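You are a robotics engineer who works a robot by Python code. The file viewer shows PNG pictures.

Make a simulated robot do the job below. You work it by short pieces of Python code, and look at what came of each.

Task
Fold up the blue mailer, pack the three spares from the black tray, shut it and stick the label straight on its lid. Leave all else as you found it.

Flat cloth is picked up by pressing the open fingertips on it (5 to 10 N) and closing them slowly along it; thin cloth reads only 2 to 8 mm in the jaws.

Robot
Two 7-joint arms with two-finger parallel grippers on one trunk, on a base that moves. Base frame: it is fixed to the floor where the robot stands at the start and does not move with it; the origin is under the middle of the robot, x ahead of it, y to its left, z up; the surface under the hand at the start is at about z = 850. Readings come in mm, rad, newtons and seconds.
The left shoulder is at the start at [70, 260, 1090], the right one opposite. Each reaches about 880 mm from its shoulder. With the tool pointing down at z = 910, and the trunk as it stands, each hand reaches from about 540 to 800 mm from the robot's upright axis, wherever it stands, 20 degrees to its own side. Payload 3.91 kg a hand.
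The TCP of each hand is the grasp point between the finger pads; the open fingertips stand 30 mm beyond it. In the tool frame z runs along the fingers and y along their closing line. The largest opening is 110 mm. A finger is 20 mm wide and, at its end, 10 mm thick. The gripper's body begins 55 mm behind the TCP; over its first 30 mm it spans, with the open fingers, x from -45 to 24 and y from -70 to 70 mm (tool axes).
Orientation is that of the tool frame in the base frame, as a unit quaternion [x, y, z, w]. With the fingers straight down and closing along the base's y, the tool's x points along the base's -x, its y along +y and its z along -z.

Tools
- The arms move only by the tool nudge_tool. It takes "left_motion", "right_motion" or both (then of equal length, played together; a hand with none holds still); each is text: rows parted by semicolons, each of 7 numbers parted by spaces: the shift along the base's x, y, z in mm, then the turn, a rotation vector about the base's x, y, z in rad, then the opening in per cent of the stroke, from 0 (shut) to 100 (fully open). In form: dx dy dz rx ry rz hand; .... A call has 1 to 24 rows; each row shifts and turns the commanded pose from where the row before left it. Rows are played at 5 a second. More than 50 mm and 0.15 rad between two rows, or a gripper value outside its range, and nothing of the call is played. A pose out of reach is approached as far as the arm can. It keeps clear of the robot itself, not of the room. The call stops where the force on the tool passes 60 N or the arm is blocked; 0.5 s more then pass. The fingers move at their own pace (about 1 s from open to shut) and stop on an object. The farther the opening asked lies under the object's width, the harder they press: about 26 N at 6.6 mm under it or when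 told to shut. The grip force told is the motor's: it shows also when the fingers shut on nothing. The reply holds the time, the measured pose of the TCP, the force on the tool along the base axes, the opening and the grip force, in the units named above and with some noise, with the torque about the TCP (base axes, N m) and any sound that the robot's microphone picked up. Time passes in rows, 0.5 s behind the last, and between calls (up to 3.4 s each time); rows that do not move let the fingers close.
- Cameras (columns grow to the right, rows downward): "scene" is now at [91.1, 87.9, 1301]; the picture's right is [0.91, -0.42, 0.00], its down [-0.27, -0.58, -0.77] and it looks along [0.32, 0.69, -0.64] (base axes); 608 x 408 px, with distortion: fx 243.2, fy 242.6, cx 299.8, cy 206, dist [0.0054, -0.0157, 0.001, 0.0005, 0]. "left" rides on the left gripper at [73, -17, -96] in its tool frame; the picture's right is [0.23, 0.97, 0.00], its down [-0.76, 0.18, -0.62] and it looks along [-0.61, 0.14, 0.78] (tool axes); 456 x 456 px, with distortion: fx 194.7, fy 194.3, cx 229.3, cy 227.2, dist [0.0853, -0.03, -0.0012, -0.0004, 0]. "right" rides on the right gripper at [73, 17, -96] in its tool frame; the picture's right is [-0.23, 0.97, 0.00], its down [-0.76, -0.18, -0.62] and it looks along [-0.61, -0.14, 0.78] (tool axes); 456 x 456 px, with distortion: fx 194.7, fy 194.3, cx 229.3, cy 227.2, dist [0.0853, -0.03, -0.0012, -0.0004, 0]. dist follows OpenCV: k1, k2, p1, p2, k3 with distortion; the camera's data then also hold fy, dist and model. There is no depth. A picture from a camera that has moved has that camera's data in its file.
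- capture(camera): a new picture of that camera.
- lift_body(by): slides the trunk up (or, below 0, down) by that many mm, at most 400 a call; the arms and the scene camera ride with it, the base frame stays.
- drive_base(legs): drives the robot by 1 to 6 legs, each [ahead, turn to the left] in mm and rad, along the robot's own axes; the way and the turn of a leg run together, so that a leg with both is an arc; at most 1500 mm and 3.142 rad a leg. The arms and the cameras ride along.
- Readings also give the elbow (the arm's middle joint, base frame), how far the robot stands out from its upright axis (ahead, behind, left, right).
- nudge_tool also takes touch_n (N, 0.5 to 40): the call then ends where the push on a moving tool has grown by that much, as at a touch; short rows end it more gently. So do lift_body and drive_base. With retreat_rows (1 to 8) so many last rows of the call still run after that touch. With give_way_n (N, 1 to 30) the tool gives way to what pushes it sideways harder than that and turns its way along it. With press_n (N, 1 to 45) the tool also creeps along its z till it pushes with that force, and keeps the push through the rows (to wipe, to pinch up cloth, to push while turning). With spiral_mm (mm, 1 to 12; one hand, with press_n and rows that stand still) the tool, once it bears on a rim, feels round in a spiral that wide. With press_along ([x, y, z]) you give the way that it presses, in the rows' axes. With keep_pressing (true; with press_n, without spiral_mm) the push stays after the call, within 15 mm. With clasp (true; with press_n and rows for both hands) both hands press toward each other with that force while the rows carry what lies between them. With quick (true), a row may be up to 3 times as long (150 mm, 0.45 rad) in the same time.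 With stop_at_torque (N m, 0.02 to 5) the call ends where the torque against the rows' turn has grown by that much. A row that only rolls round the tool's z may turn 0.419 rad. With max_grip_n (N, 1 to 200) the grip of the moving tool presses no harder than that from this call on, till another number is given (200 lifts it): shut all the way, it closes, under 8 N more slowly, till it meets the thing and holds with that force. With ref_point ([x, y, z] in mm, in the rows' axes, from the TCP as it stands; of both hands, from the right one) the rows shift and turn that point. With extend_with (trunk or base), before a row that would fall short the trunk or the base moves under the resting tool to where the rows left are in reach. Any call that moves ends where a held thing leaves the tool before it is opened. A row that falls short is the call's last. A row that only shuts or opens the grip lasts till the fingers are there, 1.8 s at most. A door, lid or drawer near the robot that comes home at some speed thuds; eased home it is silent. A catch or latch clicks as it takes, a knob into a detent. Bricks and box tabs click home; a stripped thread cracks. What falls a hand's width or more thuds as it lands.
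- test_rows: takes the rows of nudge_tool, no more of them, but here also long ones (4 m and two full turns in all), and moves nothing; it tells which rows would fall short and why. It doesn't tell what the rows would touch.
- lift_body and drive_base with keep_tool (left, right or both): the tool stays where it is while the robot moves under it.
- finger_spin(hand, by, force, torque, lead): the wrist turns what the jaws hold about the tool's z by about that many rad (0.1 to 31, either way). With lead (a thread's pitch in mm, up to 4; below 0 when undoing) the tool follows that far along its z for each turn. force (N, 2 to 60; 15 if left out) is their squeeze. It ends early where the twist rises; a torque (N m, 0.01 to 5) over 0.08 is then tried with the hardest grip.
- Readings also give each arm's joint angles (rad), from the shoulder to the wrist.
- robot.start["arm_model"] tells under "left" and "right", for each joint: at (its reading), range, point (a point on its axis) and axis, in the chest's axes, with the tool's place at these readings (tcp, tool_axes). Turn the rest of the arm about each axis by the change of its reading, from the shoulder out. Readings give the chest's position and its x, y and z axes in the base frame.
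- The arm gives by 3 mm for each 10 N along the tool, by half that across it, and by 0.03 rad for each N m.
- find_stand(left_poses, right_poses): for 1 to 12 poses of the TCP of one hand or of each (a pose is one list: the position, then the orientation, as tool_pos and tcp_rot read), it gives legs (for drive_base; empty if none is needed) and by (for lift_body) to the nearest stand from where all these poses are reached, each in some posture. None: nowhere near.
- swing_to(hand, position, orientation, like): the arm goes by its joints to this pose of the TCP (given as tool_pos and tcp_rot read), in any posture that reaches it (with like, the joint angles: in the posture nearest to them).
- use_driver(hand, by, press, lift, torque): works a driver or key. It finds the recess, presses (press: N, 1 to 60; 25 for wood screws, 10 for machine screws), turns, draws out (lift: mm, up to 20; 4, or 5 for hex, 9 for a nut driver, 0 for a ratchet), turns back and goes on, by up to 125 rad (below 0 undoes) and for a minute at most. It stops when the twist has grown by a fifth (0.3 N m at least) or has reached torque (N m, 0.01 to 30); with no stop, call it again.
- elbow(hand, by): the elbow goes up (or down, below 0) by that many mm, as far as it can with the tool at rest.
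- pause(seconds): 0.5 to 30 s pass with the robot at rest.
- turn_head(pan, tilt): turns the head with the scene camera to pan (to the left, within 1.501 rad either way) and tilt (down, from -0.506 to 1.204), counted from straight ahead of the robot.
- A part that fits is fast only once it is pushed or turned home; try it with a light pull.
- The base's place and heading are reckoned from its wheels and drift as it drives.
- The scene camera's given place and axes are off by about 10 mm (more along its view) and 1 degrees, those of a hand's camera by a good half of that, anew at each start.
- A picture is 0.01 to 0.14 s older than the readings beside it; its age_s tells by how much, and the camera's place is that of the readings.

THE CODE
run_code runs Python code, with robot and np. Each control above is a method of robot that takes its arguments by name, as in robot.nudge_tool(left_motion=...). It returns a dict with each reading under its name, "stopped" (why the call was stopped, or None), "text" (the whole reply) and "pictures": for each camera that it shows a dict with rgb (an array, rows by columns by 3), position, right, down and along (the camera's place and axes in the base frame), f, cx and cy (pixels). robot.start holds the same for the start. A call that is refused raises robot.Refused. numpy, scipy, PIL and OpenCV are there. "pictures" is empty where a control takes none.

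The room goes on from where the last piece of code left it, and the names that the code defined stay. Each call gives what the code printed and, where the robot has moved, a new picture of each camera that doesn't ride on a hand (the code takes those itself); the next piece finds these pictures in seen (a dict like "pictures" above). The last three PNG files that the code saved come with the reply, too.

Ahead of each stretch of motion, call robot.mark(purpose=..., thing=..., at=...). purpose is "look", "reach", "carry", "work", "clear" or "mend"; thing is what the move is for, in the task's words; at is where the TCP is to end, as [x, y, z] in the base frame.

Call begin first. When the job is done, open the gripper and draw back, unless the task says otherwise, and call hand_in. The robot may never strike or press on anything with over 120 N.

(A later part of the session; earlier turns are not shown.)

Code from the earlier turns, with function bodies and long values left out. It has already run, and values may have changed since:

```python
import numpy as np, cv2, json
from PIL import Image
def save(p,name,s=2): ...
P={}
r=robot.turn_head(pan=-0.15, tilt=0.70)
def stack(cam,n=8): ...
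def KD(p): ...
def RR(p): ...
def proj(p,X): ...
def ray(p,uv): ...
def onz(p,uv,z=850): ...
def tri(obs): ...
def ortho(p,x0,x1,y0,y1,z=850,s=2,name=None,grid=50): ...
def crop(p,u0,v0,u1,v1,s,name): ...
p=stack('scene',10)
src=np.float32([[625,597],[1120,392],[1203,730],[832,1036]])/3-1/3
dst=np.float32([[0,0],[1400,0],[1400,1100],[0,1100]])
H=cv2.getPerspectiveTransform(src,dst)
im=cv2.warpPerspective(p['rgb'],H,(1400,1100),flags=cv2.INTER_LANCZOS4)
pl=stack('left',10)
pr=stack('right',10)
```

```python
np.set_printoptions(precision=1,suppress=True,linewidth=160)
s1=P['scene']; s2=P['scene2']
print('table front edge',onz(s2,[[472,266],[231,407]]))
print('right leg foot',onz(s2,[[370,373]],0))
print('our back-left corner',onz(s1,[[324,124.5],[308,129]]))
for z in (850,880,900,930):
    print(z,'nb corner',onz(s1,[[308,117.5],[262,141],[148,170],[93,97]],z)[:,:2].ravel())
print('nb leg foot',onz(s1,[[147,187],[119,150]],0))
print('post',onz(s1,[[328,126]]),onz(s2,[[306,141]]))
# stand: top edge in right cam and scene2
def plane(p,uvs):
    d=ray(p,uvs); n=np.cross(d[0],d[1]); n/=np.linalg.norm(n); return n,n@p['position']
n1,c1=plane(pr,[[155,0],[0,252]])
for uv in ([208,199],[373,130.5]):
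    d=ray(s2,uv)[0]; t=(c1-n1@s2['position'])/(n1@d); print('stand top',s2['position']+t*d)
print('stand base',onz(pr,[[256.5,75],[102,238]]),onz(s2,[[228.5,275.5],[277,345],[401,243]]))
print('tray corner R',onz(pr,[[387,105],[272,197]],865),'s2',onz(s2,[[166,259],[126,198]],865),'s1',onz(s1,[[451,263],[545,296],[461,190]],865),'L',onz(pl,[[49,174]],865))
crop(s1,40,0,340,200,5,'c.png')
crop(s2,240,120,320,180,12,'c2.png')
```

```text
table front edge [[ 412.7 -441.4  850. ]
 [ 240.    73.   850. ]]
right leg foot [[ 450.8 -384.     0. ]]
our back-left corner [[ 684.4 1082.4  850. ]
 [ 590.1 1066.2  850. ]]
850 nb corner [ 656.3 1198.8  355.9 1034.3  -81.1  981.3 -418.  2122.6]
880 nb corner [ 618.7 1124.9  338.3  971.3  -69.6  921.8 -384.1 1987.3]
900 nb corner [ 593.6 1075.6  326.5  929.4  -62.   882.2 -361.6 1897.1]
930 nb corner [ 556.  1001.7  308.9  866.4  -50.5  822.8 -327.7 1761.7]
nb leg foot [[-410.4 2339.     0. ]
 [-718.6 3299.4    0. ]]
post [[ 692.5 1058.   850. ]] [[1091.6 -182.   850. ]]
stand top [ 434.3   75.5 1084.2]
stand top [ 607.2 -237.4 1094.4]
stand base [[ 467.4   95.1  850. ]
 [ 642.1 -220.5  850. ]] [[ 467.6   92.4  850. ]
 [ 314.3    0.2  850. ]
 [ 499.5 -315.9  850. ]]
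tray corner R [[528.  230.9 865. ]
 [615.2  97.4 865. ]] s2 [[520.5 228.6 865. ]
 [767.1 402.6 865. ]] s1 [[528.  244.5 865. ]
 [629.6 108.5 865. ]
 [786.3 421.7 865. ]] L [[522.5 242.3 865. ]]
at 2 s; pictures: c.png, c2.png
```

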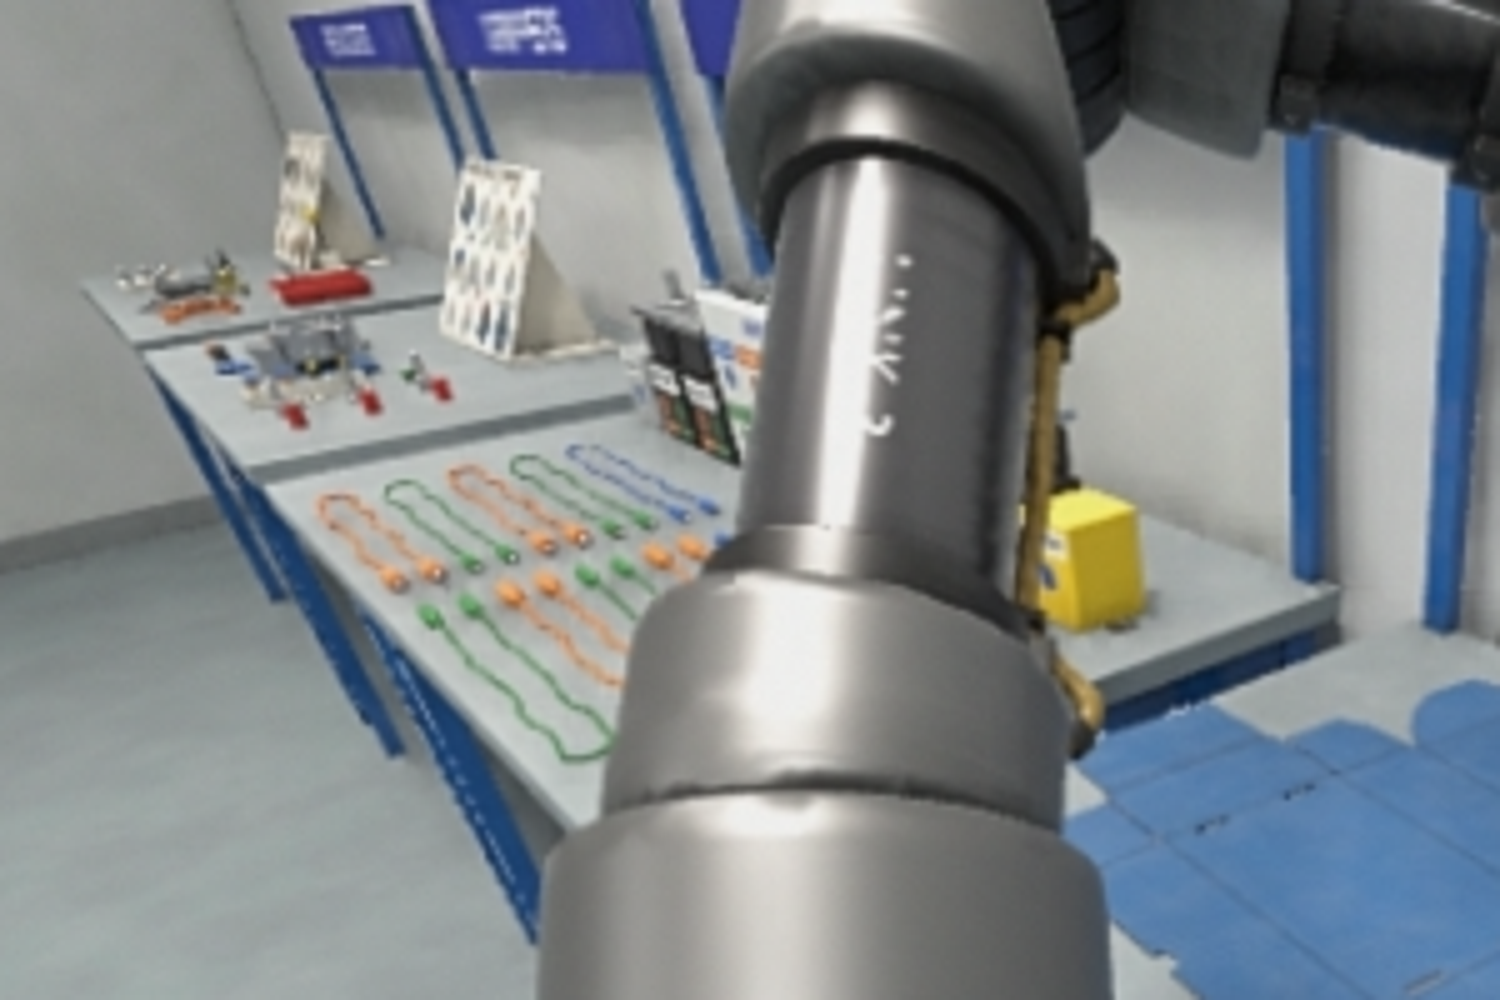

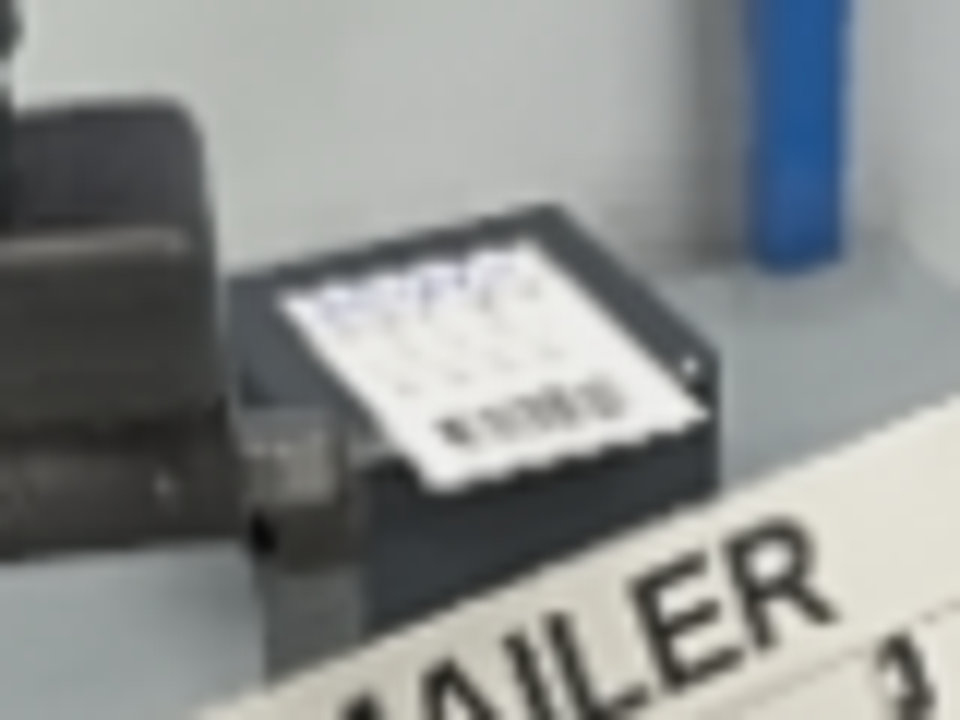

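```python
from scipy.spatial.transform import Rotation as Rot, Slerp
from scipy.optimize import least_squares
AM=robot.start['arm_model']
def fk(h,q,full=False):
    m=AM[h]; R=np.eye(3); t=np.zeros(3); pts=[]
    for i in range(7):
        a=np.array(m['axis'][i]); a=a/np.linalg.norm(a); p=np.array(m['point'][i])
        pts.append(R@p+t)
        Ri=Rot.from_rotvec(a*(q[i]-m['at'][i])).as_matrix()
        t=R@(p-Ri@p)+t; R=R@Ri
    T=R@np.array(m['tcp'])+t; Rt=R@np.array(m['tool_axes']).T
    return (T,Rt,pts) if full else (T,Rt)
def ik(h,p,R,q0,w=0.02):
    rg=np.array(AM[h]['range']); q0=np.clip(q0,rg[:,0]+.021,rg[:,1]-.021)
    def f(q):
        T,Rt=fk(h,q); return np.r_[(T-p)/100,Rot.from_matrix(Rt@R.T).as_rotvec()*2,w*(q-q0)]
    s=least_squares(f,q0,bounds=(rg[:,0]+.02,rg[:,1]-.02),max_nfev=60)
    return s.x,np.linalg.norm(s.fun[:3])*100,np.linalg.norm(s.fun[3:6])/2
RD=np.diag([-1.,1,-1])
qL=np.array(AM['left']['at']); qR=np.array(AM['right']['at'])
print(fk('left',qL,True)[2]); print(fk('right',qR,True)[2])
import time; t0=time.time()
for lift in (0,150,300):
    print('lift',lift)
    for h,q0 in (('left',qL),('right',qR)):
        print(h)
        for x in (800,700,600,500,400,300):
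            row=''
            for y in (400,280,140,0,-140,-280,-400):
                q,e,er=ik(h,np.array([x,y,885-1089.4-lift]),RD,q0,0.005)
                row+=' ok  ' if e<1.5 and er<0.02 else ' --  '
            print(x,row)
print(time.time()-t0)
```

```text
[array([ 69.8, 187.5,   0.1]), array([ 69.8, 259.9,   0.1]), array([101.9, 341.7,  72. ]), array([206.4, 524.2, 236. ]), array([409. , 423.8, 175.1]), array([439.8, 453.3, 110.4]), array([439.8, 453.3,  55.4])]
[array([  69.8, -188.1,    0. ]), array([  69.8, -260.4,    0. ]), array([ 143.2, -230.5,   81.3]), array([ 326. , -138.8,  252.5]), array([461.3,  37.5, 178.9]), array([524.6,  49.2, 135.7]), array([524.6,  49.2,  80.7])]
lift 0
left
800  --   --   --   --   --   --   --  
700  --   --   --   --   --   --   --  
600  ok   --   --   --   --   --   --  
500  ok   ok   --   --   --   --   --  
400  ok   --   --   --   --   --   --  
300  --   --   --   --   --   --   --  
right
800  --   --   --   --   --   --   --  
700  --   --   --   --   --   --   --  
600  --   --   --   --   --   --   --  
500  --   --   --   ok   --   --   --  
400  --   --   ok   ok   ok   --   --  
300  --   --   --   ok   --   --   --  
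lift 150
left
800  --   --   --   --   --   --   --  
700  --   --   --   --   --   --   --  
600  --   --   --   --   --   --   --  
500  --   --   --   --   --   --   --  
400  ok   --   --   --   --   --   --  
300  ok   --   --   --   --   --   --  
right
800  --   --   --   --   --   --   --  
700  --   --   --   --   --   --   --  
600  --   --   --   --   --   --   --  
500  --   --   --   ok   --   --   --  
400  --   --   ok   ok   ok   --   --  
300  --   --   --   ok   ok   --   --  
lift 300
left
800  --   --   --   --   --   --   --  
700  --   --   --   --   --   --   --  
600  --   --   --   --   --   --   --  
500  --   --   --   --   --   --   --  
400  --   --   --   --   --   --   --  
300  ok   --   --   --   --   --   --  
right
800  --   --   --   --   --   --   --  
700  --   --   --   --   --   --   --  
600  --   --   --   --   --   --   --  
500  --   --   --   --   --   --   --  
400  --   --   --   ok   --   --   --  
300  --   --   --   ok   ok   --   --  
28.000258684158325
at 2 s; pictures: none, as the robot has not moved
```

```python
def _prep(h):
    m=AM[h]; A=np.array(m['axis']); A/=np.linalg.norm(A,axis=1)[:,None]
    Ks=np.array([[[0,-a[2],a[1]],[a[2],0,-a[0]],[-a[1],a[0],0]] for a in A])
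    U,_,V=np.linalg.svd(np.array(m['tool_axes']).T)
    return dict(A=A,K=Ks,K2=Ks@Ks,P=np.array(m['point']),at=np.array(m['at']),rg=np.array(m['range']),tcp=np.array(m['tcp']),R=U@V)
KM={h:_prep(h) for h in ('left','right')}
def bfk(h,Q):
    m=KM[h]; n=len(Q); R=np.tile(np.eye(3),(n,1,1)); t=np.zeros((n,3)); ps=[];ax=[]
    for i in range(7):
        ps.append(R@m['P'][i]+t); ax.append(R@m['A'][i])
        d=(Q[:,i]-m['at'][i])[:,None,None]
        Ri=np.eye(3)+np.sin(d)*m['K'][i]+(1-np.cos(d))*m['K2'][i]
        t=t+np.einsum('nij,nj->ni',R,m['P'][i]-Ri@m['P'][i]); R=R@Ri
    return R@m['tcp']+t,R@m['R'],np.stack(ps,1),np.stack(ax,1)
def bik(h,p,Rt,Q,it=60,mg=0.03):
    m=KM[h]; Q=Q.copy(); lo=m['rg'][:,0]+mg; hi=m['rg'][:,1]-mg
    for k in range(it):
        T,R,ps,ax=bfk(h,Q)
        e=np.c_[(p-T)/300,Rot.from_matrix(Rt@R.transpose(0,2,1)).as_rotvec()]
        J=np.concatenate([np.cross(ax,T[:,None]-ps)/300,ax],2).transpose(0,2,1)
        for _ in range(2):
            dq=np.einsum('nji,nj->ni',J,np.linalg.solve(J@J.transpose(0,2,1)+0.002*np.eye(6),e[...,None])[...,0])
            bl=((Q<=lo+1e-6)&(dq<0))|((Q>=hi-1e-6)&(dq>0)); J=J*(~bl)[:,None,:]
        dq*=np.minimum(1,0.4/np.maximum(np.abs(dq).max(1),1e-9))[:,None]
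        Q=np.clip(Q+dq,lo,hi)
    T,R,ps,ax=bfk(h,Q)
    ep=np.linalg.norm(p-T,axis=1); er=np.linalg.norm(Rot.from_matrix(Rt@R.transpose(0,2,1)).as_rotvec(),axis=1)
    return Q,ep,er,ps
rng=np.random.default_rng(0)
def rq(h,n):
    rg=KM[h]['rg']; return rg[:,0]+rng.random((n,7))*(rg[:,1]-rg[:,0])
def wmap(h,Rt,z,xs=(800,700,600,500,400,300),ys=(450,300,150,0,-150,-300),n=24):
    G=np.array([[x,y,z] for x in xs for y in ys],float)
    Q,ep,er,ps=bik(h,np.repeat(G,n,0),Rt,rq(h,len(G)*n))
    ok=((ep<1.5)&(er<.01)).reshape(len(xs),len(ys),n).sum(2)
    return ok
t0=time.time()
for lift in (-150,-75,0,100):
    outs=[]
    for tilt in (0,0.4,0.8):
        Rt=Rot.from_rotvec([0,-tilt,0]).as_matrix()@RD
        outs.append(wmap('left',Rt,885-1089.4-lift))
    print('lift',lift,'(tilt 0 | 0.4 | 0.8), rows x=800..300, cols y=450..-300')
    for i in range(6): print('  |  '.join(' '.join('%2d'%v for v in o[i]) for o in outs))
print(time.time()-t0)
```

```text
lift -150 (tilt 0 | 0.4 | 0.8), rows x=800..300, cols y=450..-300
 0  0  0  0  0  0  |   0  8  9  0  0  0  |  14  9 10  9  0  0
 1  0  0  0  0  0  |   8  2  5  5  0  0  |  17 14 12 13  0  0
 2  4  4  5  0  0  |   4  7  1  2  0  0  |  12  8  0  2  0  0
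10 10  1  2  0  0  |  13  6  3  0  0  0  |   8  1  3  2  0  0
14  4  1  3  2  0  |  10  0  1  3  0  0  |   0  0  0  6  0  0
 8  0  2  3  4  0  |   0  0  0  2  0  0  |   0  0  0  0  0  0
lift -75 (tilt 0 | 0.4 | 0.8), rows x=800..300, cols y=450..-300
 0  0  0  0  0  0  |   4  2  9  0  0  0  |   9 16 10 10  0  0
 5  8  4  5  0  0  |  11  0  4  5  0  0  |  11 11 14 13  0  0
 4 10  1  5  0  0  |  17  9  3  2  0  0  |   8  5  3  9  8  0
 6  3  0  1  0  0  |   7  8  0  3  0  0  |   8  4  0  4  0  0
14  0  4  4  1  0  |  12  0  0  3  0  0  |   0  0  0  0  0  0
13  0  0  1  0  0  |   0  0  0  3  0  0  |   0  0  0  0  0  0
lift 0 (tilt 0 | 0.4 | 0.8), rows x=800..300, cols y=450..-300
 0  0  0  0  0  0  |   8 12 13  0  0  0  |  10 10 13 10  0  0
 0  9  9  4  0  0  |  11  9  7  8  0  0  |  15 10  4  8 10  0
 9  4  3  3  0  0  |   8  8  3  2  0  0  |  12 14  9 10  7  0
11  4  0  2  0  0  |   5  6  1  1  0  0  |   6  1  2  2  8  0
11  0  1  2  0  0  |  11  0  0  0  0  0  |   0  0  0  0  0  0
13  0  0  3  0  0  |   0  0  0  1  0  0  |   0  0  0  0  0  0
lift 100 (tilt 0 | 0.4 | 0.8), rows x=800..300, cols y=450..-300
 0  0  0  0  0  0  |   0  7 12  0  0  0  |  14 11 11 11  0  0
 4 15 13 12  0  0  |   9 12  9  6  0  0  |  12 15 16 10  9  0
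 6  5  1  3  0  0  |  15  8  9  8  0  0  |  14 13  9  6 10  0
12  4  3  2  0  0  |  10  6  2  1  7  0  |  17 11  6  5  8  0
11  7  1  4  0  0  |  12  0  0  2  0  0  |  14  0  0  0  0  0
 7  0  0  3  0  0  |   0  0  0  0  0  0  |   0  0  0  0  0  0
7.627949476242065
at 2 s; pictures: none, as the robot has not moved
```

```python
np.set_printoptions(precision=2,suppress=True,linewidth=170)
for h in ('left','right'):
    T,R,ps,ax=bfk(h,np.zeros((1,7))); print(h,T[0]); print(np.c_[ps[0],ax[0]]); print(R[0])
for lift in (100,):
  for tilt,p in ((0,[650,0]),(0,[650,200]),(0.5,[650,0]),(0.5,[650,200]),(0.5,[550,0])):
    Rt=Rot.from_rotvec([0,-tilt,0]).as_matrix()@RD
    Q,ep,er,ps=bik('left',np.array([p[0],p[1],885-1089.4-lift]),Rt,rq('left',60),it=100)
    ok=(ep<1.5)&(er<.01); print(lift,tilt,p)
    o=np.argsort(Q[ok][:,0]); 
    print(np.c_[Q[ok],ps[ok][:,3].round(0)][o][::max(1,ok.sum()//7)])
```

```text
left [  69.88  260.03 -877.92]
[[  69.8   187.5     0.1     0.     -1.     -0.  ]
 [  69.81  259.9     0.1     1.     -0.      0.  ]
 [  69.81  259.98 -113.44   -0.     -0.      1.  ]
 [ 100.86  260.06 -378.31   -0.     -1.     -0.  ]
 [  69.93  260.06 -610.43    1.     -0.      0.  ]
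 [  69.86  260.04 -687.92   -0.     -1.     -0.  ]
 [  69.89  260.06 -742.92   -0.     -0.      1.  ]]
[[-1.  0.  0.]
 [ 0.  1.  0.]
 [-0.  0. -1.]]
right [  69.8  -260.19 -878.05]
[[  69.8  -188.1     0.      0.     -1.     -0.  ]
 [  69.81 -260.4    -0.04   -1.     -0.     -0.  ]
 [  69.78 -260.38 -113.58    0.      0.     -1.  ]
 [ 100.78 -260.36 -378.48    0.     -1.     -0.  ]
 [  69.79 -260.25 -610.52   -1.     -0.     -0.  ]
 [  69.81 -260.22 -688.05    0.     -1.     -0.  ]
 [  69.8  -260.24 -743.05   -0.      0.     -1.  ]]
[[-1.  0. -0.]
 [ 0.  1.  0.]
 [ 0.  0. -1.]]
100 0 [650, 0]
[[   0.94   -0.35   -0.23    0.91   -0.03   -1.89    0.44  373.    124.   -183.  ]
 [   0.94   -0.35   -0.18    0.9    -0.16   -1.89    0.54  374.    124.   -183.  ]
 [   1.02   -0.37   -0.46    0.74    0.79   -1.88   -0.22  381.    110.   -157.  ]
 [   1.02   -0.37   -0.46    0.74    0.79   -1.88   -0.22  381.    110.   -157.  ]
 [   1.02   -0.36    0.04    0.74   -0.78   -1.88    1.05  389.    128.   -157.  ]
 [   1.25   -0.29   -0.08    0.31   -1.18   -1.58    1.49  422.    148.    -86.  ]
 [   1.52   -0.37    2.54    0.2     1.2     0.94   -1.61  427.    139.    -44.  ]
 [   1.63   -0.37   -2.44    0.51   -1.08    0.78    2.63  416.    104.     -4.  ]
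 [   1.63   -0.37   -2.44    0.51   -1.08    0.78    2.63  416.    104.     -4.  ]
 [   1.63   -0.37   -2.44    0.51   -1.08    0.78    2.63  416.    104.     -4.  ]]
100 0 [650, 200]
[[  1.56   0.22  -1.73   0.9   -1.44   0.09   2.25 446.   313.    -9.  ]
 [  1.56   0.22  -1.73   0.9   -1.44   0.09   2.25 446.   313.    -9.  ]
 [  1.56   0.22  -1.73   0.9   -1.44   0.09   2.25 446.   313.    -9.  ]
 [  1.6    0.22  -1.84   0.93  -1.37   0.17   2.3  446.   313.     1.  ]
 [  1.64   0.21  -1.96   0.98  -1.29   0.26   2.36 446.   312.    14.  ]
 [  1.77  -0.37   2.33   1.1    1.01   0.47  -2.36 428.   143.    51.  ]
 [  1.77  -0.37   2.35   1.1    1.     0.47  -2.37 428.   144.    52.  ]
 [  1.8    0.14  -2.43   1.14  -0.88   0.53   2.66 442.   293.    65.  ]
 [  1.81  -0.35   2.45   1.13   0.9    0.52  -2.44 428.   150.    63.  ]
 [  1.82  -0.34   2.5    1.15   0.86   0.54  -2.47 428.   153.    67.  ]
 [  1.83  -0.33   2.54   1.16   0.81   0.55  -2.5  428.   155.    71.  ]
 [  1.84   0.11  -2.54   1.17  -0.75   0.58   2.75 441.   285.    76.  ]]
100 0.5 [650, 0]
[[   0.73   -0.16   -0.59    1.39   -0.03   -1.67    0.64  337.    181.   -258.  ]
 [   0.74   -0.16   -0.64    1.38    0.13   -1.67    0.52  337.    181.   -258.  ]
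 [   0.75   -0.16   -0.7     1.37    0.37   -1.67    0.34  339.    179.   -256.  ]
 [   0.83   -0.3    -0.78    1.13    1.37   -1.6    -0.55  348.    129.   -222.  ]
 [   0.84   -0.33   -0.74    1.11    1.44   -1.57   -0.64  347.    119.   -218.  ]
 [   0.84   -0.33   -0.74    1.11    1.44   -1.57   -0.64  347.    119.   -218.  ]
 [   0.84   -0.33   -0.74    1.11    1.44   -1.57   -0.64  347.    119.   -218.  ]
 [   0.87   -0.21   -0.36    1.17   -1.28   -1.63    1.69  369.    171.   -216.  ]
 [   1.32   -0.02   -1.3     1.12   -1.41   -0.78    2.54  438.    222.    -86.  ]
 [   1.66   -0.08   -2.02    1.24   -1.06   -0.26    2.92  444.    202.     20.  ]]
100 0.5 [650, 200]
[[   0.57   -0.01   -0.18    1.66    0.04   -1.73    0.14  300.    252.   -302.  ]
 [   0.57   -0.06   -0.03    1.65   -0.36   -1.74    0.38  301.    236.   -300.  ]
 [   0.59   -0.1     0.07    1.63   -0.63   -1.75    0.55  305.    225.   -296.  ]
 [   0.68   -0.2     0.34    1.53   -1.29   -1.83    0.98  328.    195.   -270.  ]
 [   0.7    -0.21    0.38    1.51   -1.38   -1.85    1.03  332.    191.   -265.  ]
 [   0.78    0.15   -0.73    1.5     1.44   -1.86   -0.74  351.    294.   -253.  ]
 [   1.28    0.47   -1.27    1.51   -1.39   -0.68    2.43  408.    406.    -92.  ]
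 [   1.65    0.44   -1.96    1.59   -1.     -0.39    2.68  424.    396.     17.  ]]
100 0.5 [550, 0]
[[   0.49   -0.35   -0.25    1.7    -1.04   -1.96    1.27  263.    124.   -297.  ]
 [   0.49   -0.37   -0.21    1.68   -1.11   -1.98    1.3   262.    117.   -294.  ]
 [   0.5    -0.27   -0.37    1.72   -0.81   -1.93    1.16  268.    147.   -304.  ]
 [   0.62   -0.05   -0.84    1.76    0.19   -1.88    0.66  305.    219.   -295.  ]
 [   0.78    0.02   -1.16    1.72    0.85   -1.93    0.34  346.    239.   -260.  ]
 [   0.87    0.03   -1.3     1.69    1.1    -1.98    0.21  364.    241.   -239.  ]
 [   0.87    0.03   -1.3     1.69    1.1    -1.98    0.21  364.    241.   -239.  ]
 [   1.71   -0.07   -2.02    1.67   -1.19   -0.4    -2.97  444.    206.     40.  ]
 [   2.03   -0.34   -2.54    1.74   -0.63   -0.18   -2.7   396.    117.    131.  ]]
at 2 s; pictures: none, as the robot has not moved
```

```python
def wmap2(h,Rt,z,xs=(750,700,650,600,550,500,450,400,350),ys=(400,300,200,100,0,-100,-200),n=8):
    G=np.array([[x,y,z] for x in xs for y in ys],float)
    Q0=np.array([0.6,0.0,-0.4,1.2,0,-1.5,0.4])+rng.normal(0,0.35,(len(G)*n,7))
    Q,ep,er,ps=bik(h,np.repeat(G,n,0),Rt,Q0,it=50)
    ok=((ep<1.5)&(er<.01)&(Q[:,5]<-0.3)).reshape(len(xs),len(ys),n).sum(2)
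    return ok
for lift in (150,220,280,335):
    outs=[]
    for tilt in (-0.3,0,0.4,0.8):
        Rt=Rot.from_rotvec([0,-tilt,0]).as_matrix()@RD
        outs.append(wmap2('left',Rt,885-1089.4-lift))
    print('lift',lift,'(tilt -.3 | 0 | 0.4 | 0.8), cols y=400..-200')
    for i,x in enumerate((750,700,650,600,550,500,450,400,350)): print(x,'  |  '.join(' '.join('%d'%v if v else '.' for v in o[i]) for o in outs))
```

```text
lift 150 (tilt -.3 | 0 | 0.4 | 0.8), cols y=400..-200
750 . . . . . . .  |  . . . . . . .  |  8 8 8 8 8 . .  |  8 8 8 8 8 . .
700 . . . . . . .  |  8 8 8 8 . . .  |  8 8 8 8 8 . .  |  8 8 8 8 8 8 .
650 8 8 8 8 . . .  |  8 8 8 8 8 . .  |  8 8 8 8 8 8 .  |  8 8 8 8 8 8 .
600 8 . . 7 . . .  |  . . . . 8 . .  |  8 8 8 8 8 8 .  |  8 8 8 8 8 8 .
550 . . . . . . .  |  . . . . . . .  |  8 7 8 8 8 8 .  |  8 8 8 8 8 8 8
500 . . . . . . .  |  . . . . . . .  |  8 8 8 8 8 8 .  |  8 7 8 8 7 8 8
450 . . . . . . .  |  . . . . . . .  |  8 8 8 8 8 8 .  |  8 8 8 8 8 8 8
400 . . . . . . .  |  . . . . . . .  |  . 7 8 . . . .  |  8 8 8 8 7 8 8
350 . . . . . . .  |  . . . . . . .  |  8 . . . . . .  |  8 . . 8 . . 8
lift 220 (tilt -.3 | 0 | 0.4 | 0.8), cols y=400..-200
750 . . . . . . .  |  . . . . . . .  |  8 8 8 8 . . .  |  8 8 8 8 8 . .
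700 . . . . . . .  |  8 8 8 8 . . .  |  8 8 8 8 8 . .  |  8 8 8 8 8 8 .
650 . 8 8 . . . .  |  8 8 8 8 8 . .  |  8 8 8 8 8 8 .  |  8 8 8 8 8 8 .
600 7 . . 8 8 . .  |  8 8 7 8 8 . .  |  8 8 8 8 8 8 .  |  8 8 8 8 8 8 .
550 . . . . 8 . .  |  7 . 8 8 8 . .  |  8 8 8 8 8 8 .  |  7 8 8 8 8 8 .
500 . . . . . . .  |  . . . . 8 . .  |  8 8 8 8 8 8 .  |  8 8 8 8 8 8 8
450 . . . . . . .  |  . . . . . 8 .  |  8 8 8 8 8 8 .  |  8 8 8 8 8 6 8
400 . . . . . . .  |  . . . . . 8 .  |  8 8 8 8 8 8 8  |  8 8 7 8 8 8 8
350 . . . . . . .  |  . . . . . . .  |  8 8 8 8 8 8 8  |  8 8 7 8 8 6 7
lift 280 (tilt -.3 | 0 | 0.4 | 0.8), cols y=400..-200
750 . . . . . . .  |  . . . . . . .  |  . 8 8 . . . .  |  8 8 8 8 . . .
700 . . . . . . .  |  . . . . . . .  |  8 8 8 8 8 . .  |  7 8 8 8 8 . .
650 . . . . . . .  |  8 8 8 8 . . .  |  8 8 8 8 8 . .  |  8 8 8 8 8 8 .
600 8 8 8 8 . . .  |  8 8 8 8 8 . .  |  8 8 8 8 8 8 .  |  8 8 8 8 8 8 .
550 8 8 8 8 8 . .  |  8 8 8 8 8 . .  |  8 8 8 8 8 8 .  |  8 8 8 8 8 8 .
500 . . . . 8 . .  |  8 8 8 8 8 8 .  |  8 8 8 8 8 8 .  |  8 8 8 8 8 8 .
450 . . . . . . .  |  8 8 8 8 8 8 .  |  8 8 8 8 8 8 .  |  8 8 8 8 8 8 8
400 . . . . . . .  |  8 8 8 8 8 8 .  |  8 8 8 8 8 8 8  |  8 8 8 8 8 8 8
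350 . . . . . . .  |  8 8 8 8 8 8 .  |  8 8 8 8 8 8 8  |  8 8 7 8 8 8 8
lift 335 (tilt -.3 | 0 | 0.4 | 0.8), cols y=400..-200
750 . . . . . . .  |  . . . . . . .  |  . . . . . . .  |  . 8 8 . . . .
700 . . . . . . .  |  . . . . . . .  |  8 8 8 8 . . .  |  8 8 8 8 8 . .
650 . . . . . . .  |  8 8 8 . . . .  |  8 8 8 8 8 . .  |  8 8 8 8 8 . .
600 . 8 8 . . . .  |  8 8 8 8 8 . .  |  8 8 8 8 8 . .  |  8 8 8 8 8 8 .
550 8 8 8 8 . . .  |  8 8 8 8 8 . .  |  8 8 8 8 8 8 .  |  8 8 8 8 8 8 .
500 8 8 8 8 8 . .  |  8 8 8 8 8 8 .  |  8 8 8 8 8 8 .  |  8 8 8 8 8 7 .
450 8 8 8 8 8 . .  |  8 8 8 8 8 8 .  |  8 8 8 8 8 8 .  |  8 8 8 8 8 8 .
400 8 . . 8 8 . .  |  8 8 8 8 8 8 .  |  8 8 8 8 8 8 .  |  8 8 8 8 8 8 .
350 . 1 . . 8 . .  |  8 8 7 8 8 8 .  |  8 8 8 8 8 8 8  |  8 7 6 8 8 8 .
at 2 s; pictures: none, as the robot has not moved
```

```python
th=np.radians(18.4); N_=np.array([np.cos(th),np.sin(th)]); T_=np.array([-np.sin(th),np.cos(th)])
goal=20*N_+430*T_
def sim(legs,s=(3,-0.4,0.002)):
    x,y,a=s
    for d,t in legs:
        c=d*np.sinc(t/2/np.pi); x+=c*np.cos(a+t/2); y+=c*np.sin(a+t/2); a+=t
    return np.array([x,y,a])
def f(v): 
    e=sim([[0,v[0]],[v[1],0],[110,th-0.002-v[0]]]); return e[:2]-goal
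s=least_squares(f,[2.0,350]); legs=[[0,float(s.x[0])],[float(s.x[1]),0],[110,float(th-0.002-s.x[0])]]
print(goal,legs,sim(legs))
def show(r,hs=('left','right')):
    print('t',r['time_s'],'stopped:',r['stopped'])
    for h in hs:
        print(' ',h,r[h+'_tool_pos'],r[h+'_tcp_rot'],'F',r[h+'_contact_force'],'M',r[h+'_moment'],'op',r[h+'_opening'],r[h+'_finger_force'],'q',r[h+'_joint angles'])
    known=('time_s','left_','right_','trunk travel','robot x','stands out','chest ','head pan')
    for l in r['text'].split('\n'):
        if not l.startswith(known): print('  >>',l)
    global LAST; LAST=r
robot.mark(purpose="reach", thing="blue mailer", at=[160,980,1290])
r=robot.lift_body(by=280); show(r)
r=robot.drive_base(legs=legs); show(r); print(r['robot x, y, heading'],r['stands out'])
r=robot.turn_head(pan=0.05,tilt=0.95); show(r)
```

```text
[-116.75  414.33] [[0, 2.0199648255401983], [361.3162886601942, 0], [110, -1.7008242431732417]] [-116.75  414.33    0.32]
t 5.8 stopped: None
  left [439.5, 454.8, 1289.0] [0.0, 1.0, -0.001, 0.0] F [0.5, 0.1, 0.3] M [-0.02, 0.02, 0.02] op 109.9 0.0 q [-0.421, 2.337, 0.398, 1.936, -1.154, 0.581, 2.381]
  right [525.4, 50.7, 1313.5] [0.0, 1.0, -0.001, -0.001] F [0.3, -0.3, -0.2] M [0.03, -0.01, 0.01] op 110.0 0.0 q [2.407, -0.269, -2.323, 1.351, -0.691, 0.981, -2.955]
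t 17.2 stopped: None
  left [143.3, 994.4, 1289.7] [-0.164, 0.986, 0.0, 0.0] F [-0.3, 0.0, -0.2] M [0.03, -0.05, -0.01] op 109.9 0.0 q [-0.419, 2.339, 0.398, 1.934, -1.155, 0.583, 2.379]
  right [353.9, 639.2, 1316.2] [-0.163, 0.987, -0.001, 0.0] F [0.2, -0.4, 1.5] M [0.01, -0.05, 0.02] op 110.0 0.0 q [2.41, -0.267, -2.325, 1.351, -0.691, 0.983, -2.955]
[-126.2, 422.6, 0.326] [572.0, 284.0, 609.0, 329.0]
t 18.4 stopped: None
  left [143.2, 992.7, 1290.1] [-0.164, 0.986, 0.0, 0.0] F [0.9, -0.2, -0.1] M [0.0, 0.02, 0.0] op 109.9 0.0 q [-0.419, 2.339, 0.398, 1.934, -1.154, 0.583, 2.379]
  right [353.7, 638.9, 1314.5] [-0.163, 0.987, -0.001, 0.0] F [-0.1, -0.2, -0.7] M [0.03, 0.02, -0.01] op 110.0 0.1 q [2.41, -0.267, -2.325, 1.351, -0.691, 0.983, -2.955]
at 18 s; pictures: scene
```

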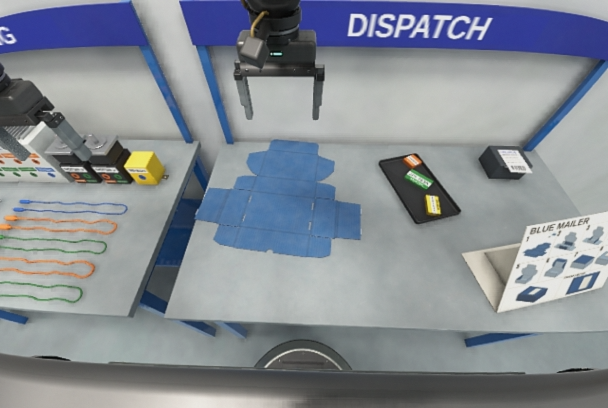

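```python
W0=np.array([-126.2,422.6,0.]); WA=0.326; WR=Rot.from_rotvec([0,0,WA]).as_matrix()
def b2w(p): return (np.array(p,float)-W0)@WR
def w2b(p): return np.array(p,float)@WR.T+W0
def camW(p):
    q=dict(p); q['position']=b2w(p['position'])
    for k in('right','down','along'): q[k]=np.array(p[k])@WR
    return q
def poseW(r,h): return b2w(r[h+'_tool_pos']), WR.T@Rot.from_quat(r[h+'_tcp_rot']).as_matrix()
def snap(c,n=6): return camW(stack(c,n))
A_s=snap('scene',12); A_r=snap('right',12); A_l=snap('left',12)
print(A_s['position'],A_r['position'],A_l['position'])
save(A_r,'right.png',3)
ortho(A_r,350,1050,-300,450,s=1.8,name='o1.png')
ortho(A_s,150,1100,-900,500,s=1.2,name='o2.png')
```

```text
[ 130.69    5.01 1557.9 ] [ 451.85   70.72 1410.6 ] [ 365.24  438.1  1386.1 ]
at 18 s; pictures: right.png, o1.png, o2.png
```

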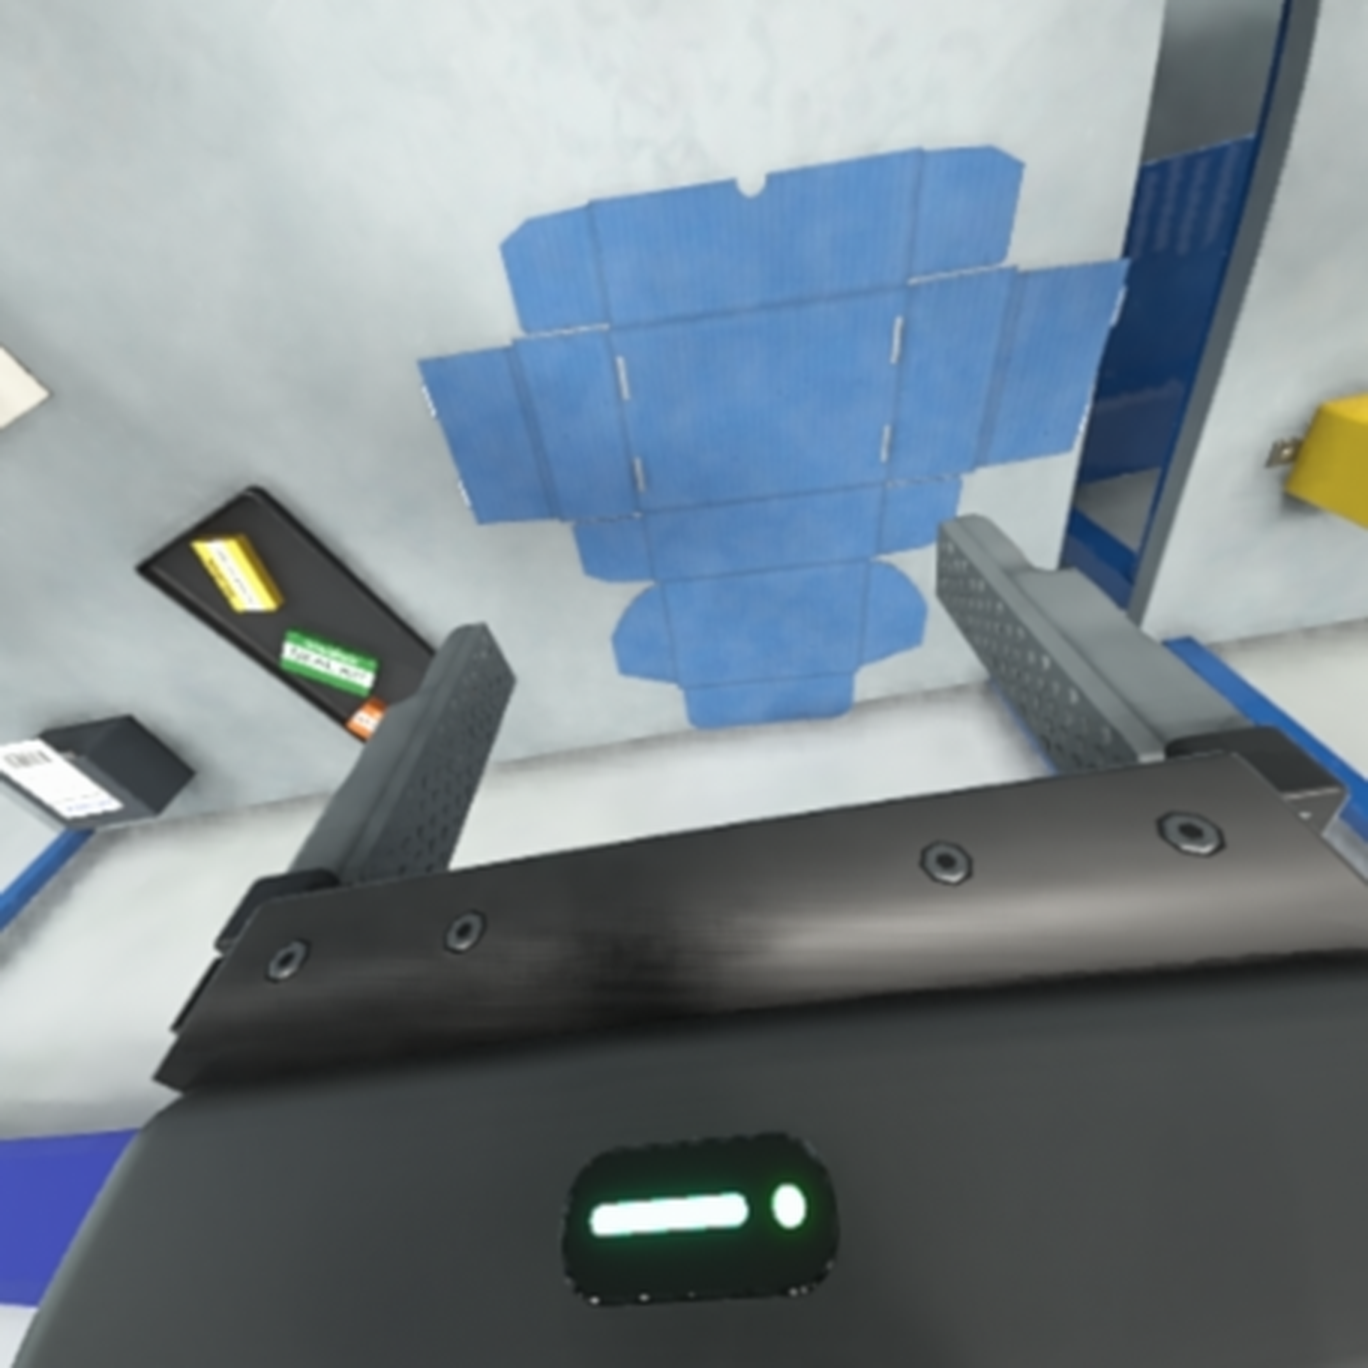

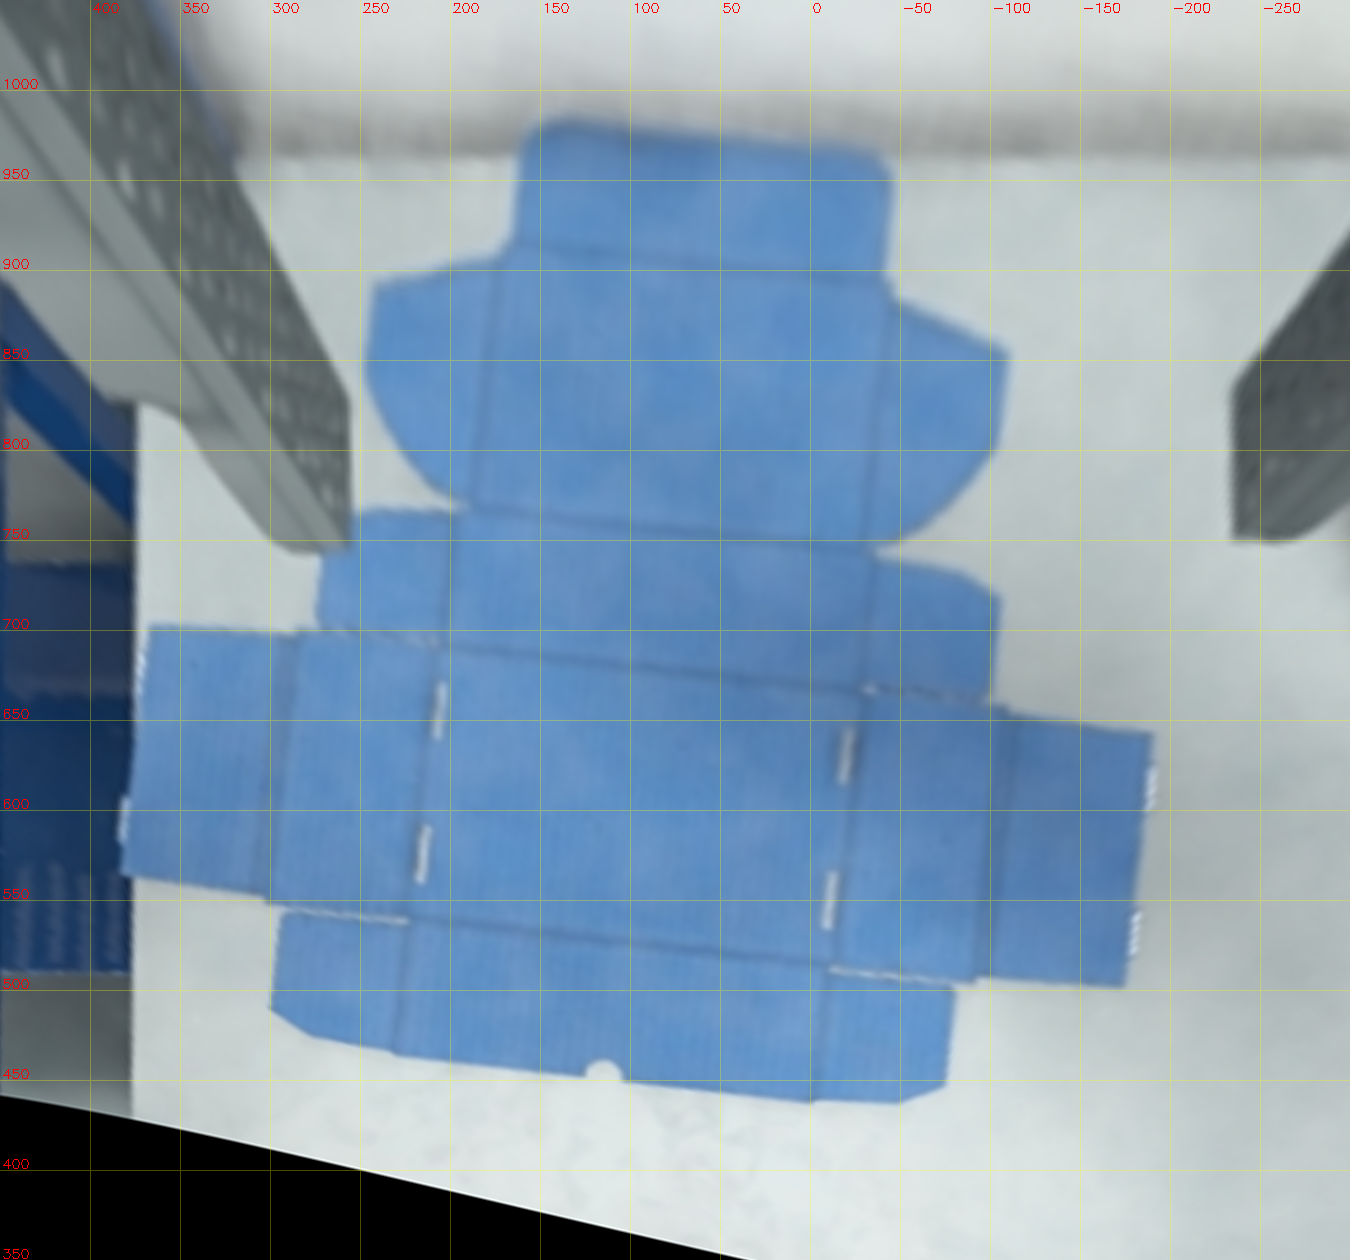

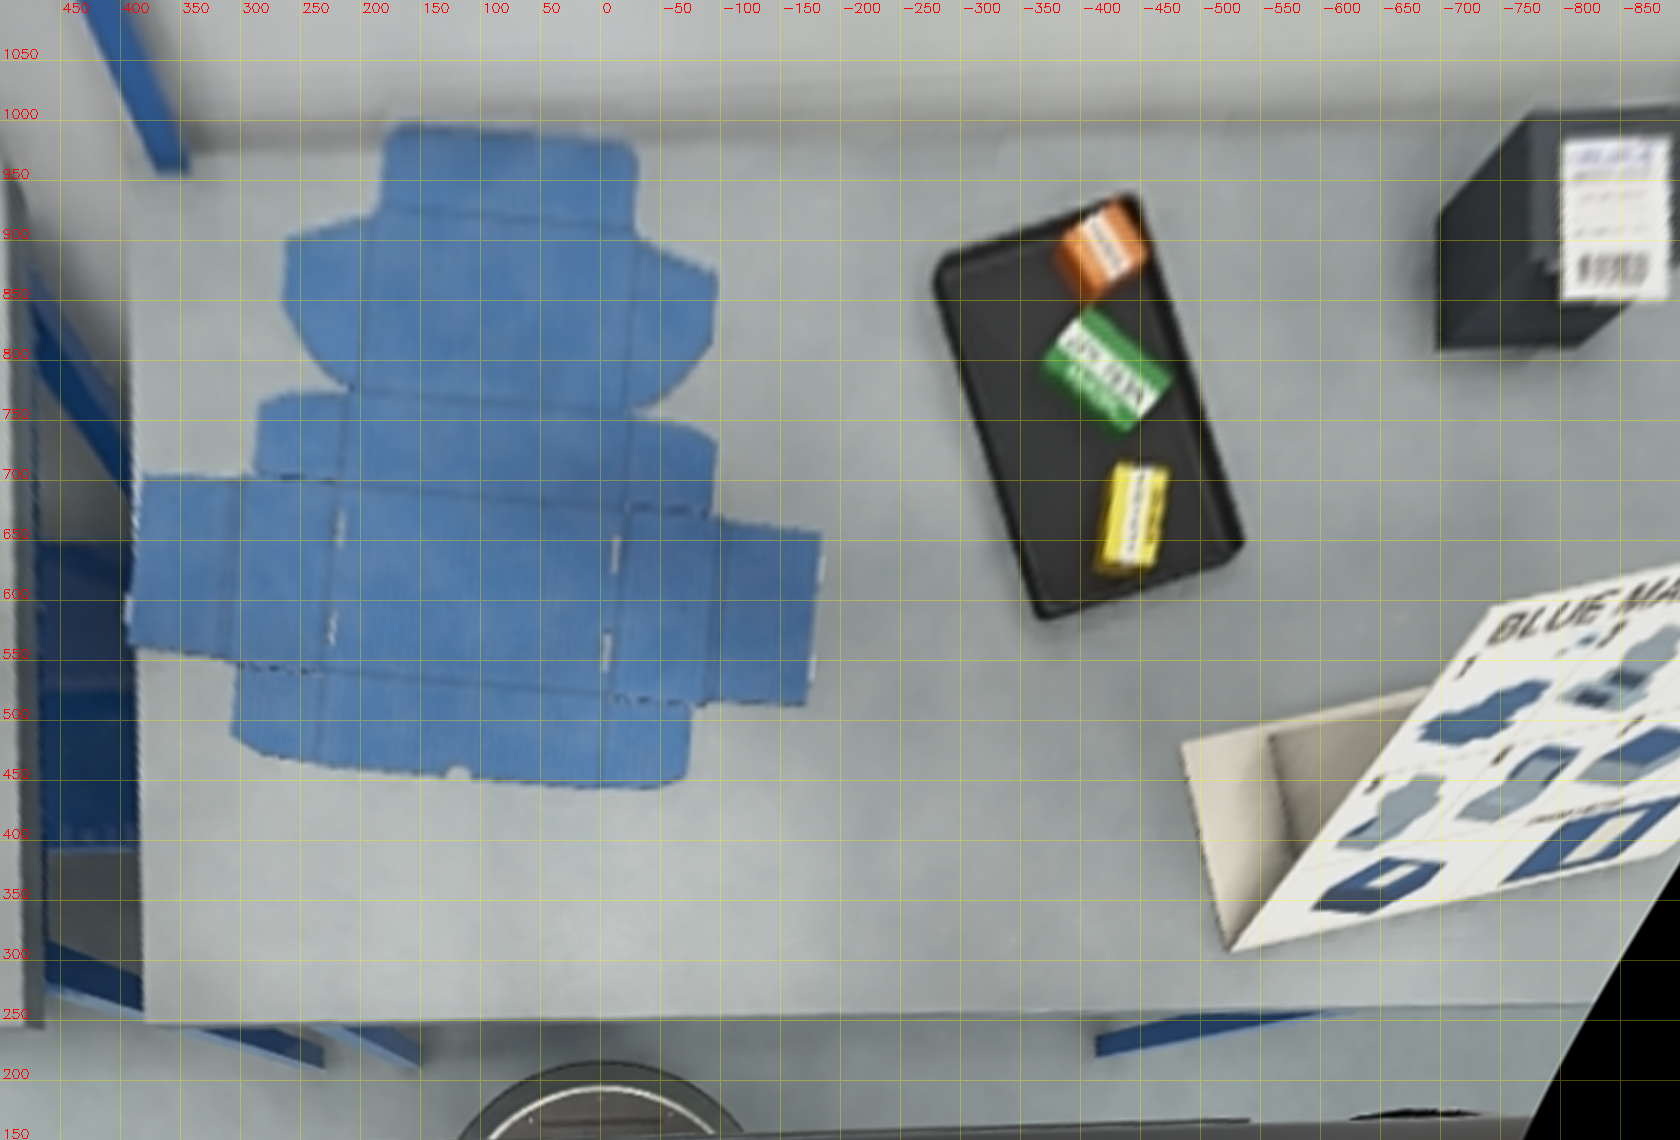

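```python
def Rz(a): return Rot.from_rotvec([0,0,a]).as_matrix()
def Ry(a): return Rot.from_rotvec([0,a,0]).as_matrix()
def Rx(a): return Rot.from_rotvec([a,0,0]).as_matrix()
D=np.radians
def chest(r=None):
    r=r or LAST
    return b2w(r['chest position']), WR.T@np.array(r['chest axes']).T
print(chest())
QN=np.array([0.5,0.05,-0.3,1.2,0,-1.6,0.3])
def solve(h,p,R,q0=None,n=1,r=None):
    c,Rc=chest(r); q0=QN if q0 is None else np.array(q0)
    Q0=q0+np.r_[np.zeros((1,7)),rng.normal(0,0.3,(n-1,7))]
    Q,ep,er,ps=bik(h,Rc.T@(np.array(p,float)-c),Rc.T@R,Q0,it=60)
    return Q,ep,er,ps@Rc.T+c
C0=np.array([604,97,850.]); A0=D(-6.5)
pL=C0+Rz(A0)@[25,70,0]+[0,0,100]; RL=Rz(A0)@Rz(-np.pi/2)@RD
pR=np.array([400,-90,960.]); RR_=Rz(np.pi/2)@RD
for h,p,R in(('left',pL,RL),('right',pR,RR_)):
    Q,ep,er,ps=solve(h,p,R,QN+[0,0,0,0,0,0,-1.57],n=8)
    print(h,p); print(np.c_[Q,ep,er,ps[:,3]])
```

```text
(array([  -0.91,    0.73, 1368.3 ]), array([[ 1., -0.,  0.],
       [ 0.,  1.,  0.],
       [ 0., -0.,  1.]]))
left [636.76 163.72 950.  ]
[[   0.7    -0.11   -0.1     1.1    -0.11   -1.8    -1.44    0.      0.    332.96  215.56 1099.78]
 [   0.7    -0.1    -0.21    1.09    0.27   -1.8    -1.71    0.      0.    334.5   215.49 1101.31]
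 [   0.7    -0.11   -0.18    1.09    0.16   -1.8    -1.64    0.      0.    333.37  215.73 1100.15]
 [   0.7    -0.11   -0.19    1.09    0.19   -1.8    -1.66    0.      0.    333.65  215.68 1100.44]
 [   0.7    -0.12   -0.03    1.08   -0.32   -1.8    -1.27    0.      0.    335.32  215.28 1102.16]
 [   0.7    -0.11   -0.18    1.09    0.16   -1.8    -1.63    0.      0.    333.35  215.73 1100.13]
 [   0.7    -0.12   -0.04    1.09   -0.28   -1.8    -1.31    0.      0.    334.62  215.31 1101.46]
 [   0.69   -0.11   -0.12    1.1    -0.04   -1.8    -1.49    0.      0.    332.72  215.66 1099.52]]
right [400. -90. 960.]
[[   0.13    0.06   -0.63    1.97    0.29   -1.98   -1.19   38.36    0.09  144.97 -263.95  996.26]
 [   0.03   -0.09   -0.36    1.98   -0.17   -1.98   -1.04   42.66    0.08  111.22 -213.85  993.72]
 [   0.03   -0.12   -0.33    1.98   -0.23   -1.98   -1.02   41.09    0.08  109.58 -204.54  994.79]
 [   0.03   -0.13   -0.32    1.98   -0.26   -1.98   -1.01   39.83    0.08  109.89 -200.9   995.38]
 [   0.03   -0.09   -0.36    1.98   -0.17   -1.98   -1.04   42.65    0.08  111.07 -213.47  993.75]
 [   0.09    0.01   -0.54    1.98    0.14   -1.98   -1.14   41.39    0.08  129.25 -248.39  993.55]
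 [   0.03   -0.11   -0.34    1.98   -0.21   -1.98   -1.02   41.94    0.08  109.73 -207.78  994.35]
 [   0.13    0.06   -0.63    1.98    0.28   -1.98   -1.19   39.09    0.09  143.41 -263.49  995.94]]
at 18 s; pictures: none, as the robot has not moved
```

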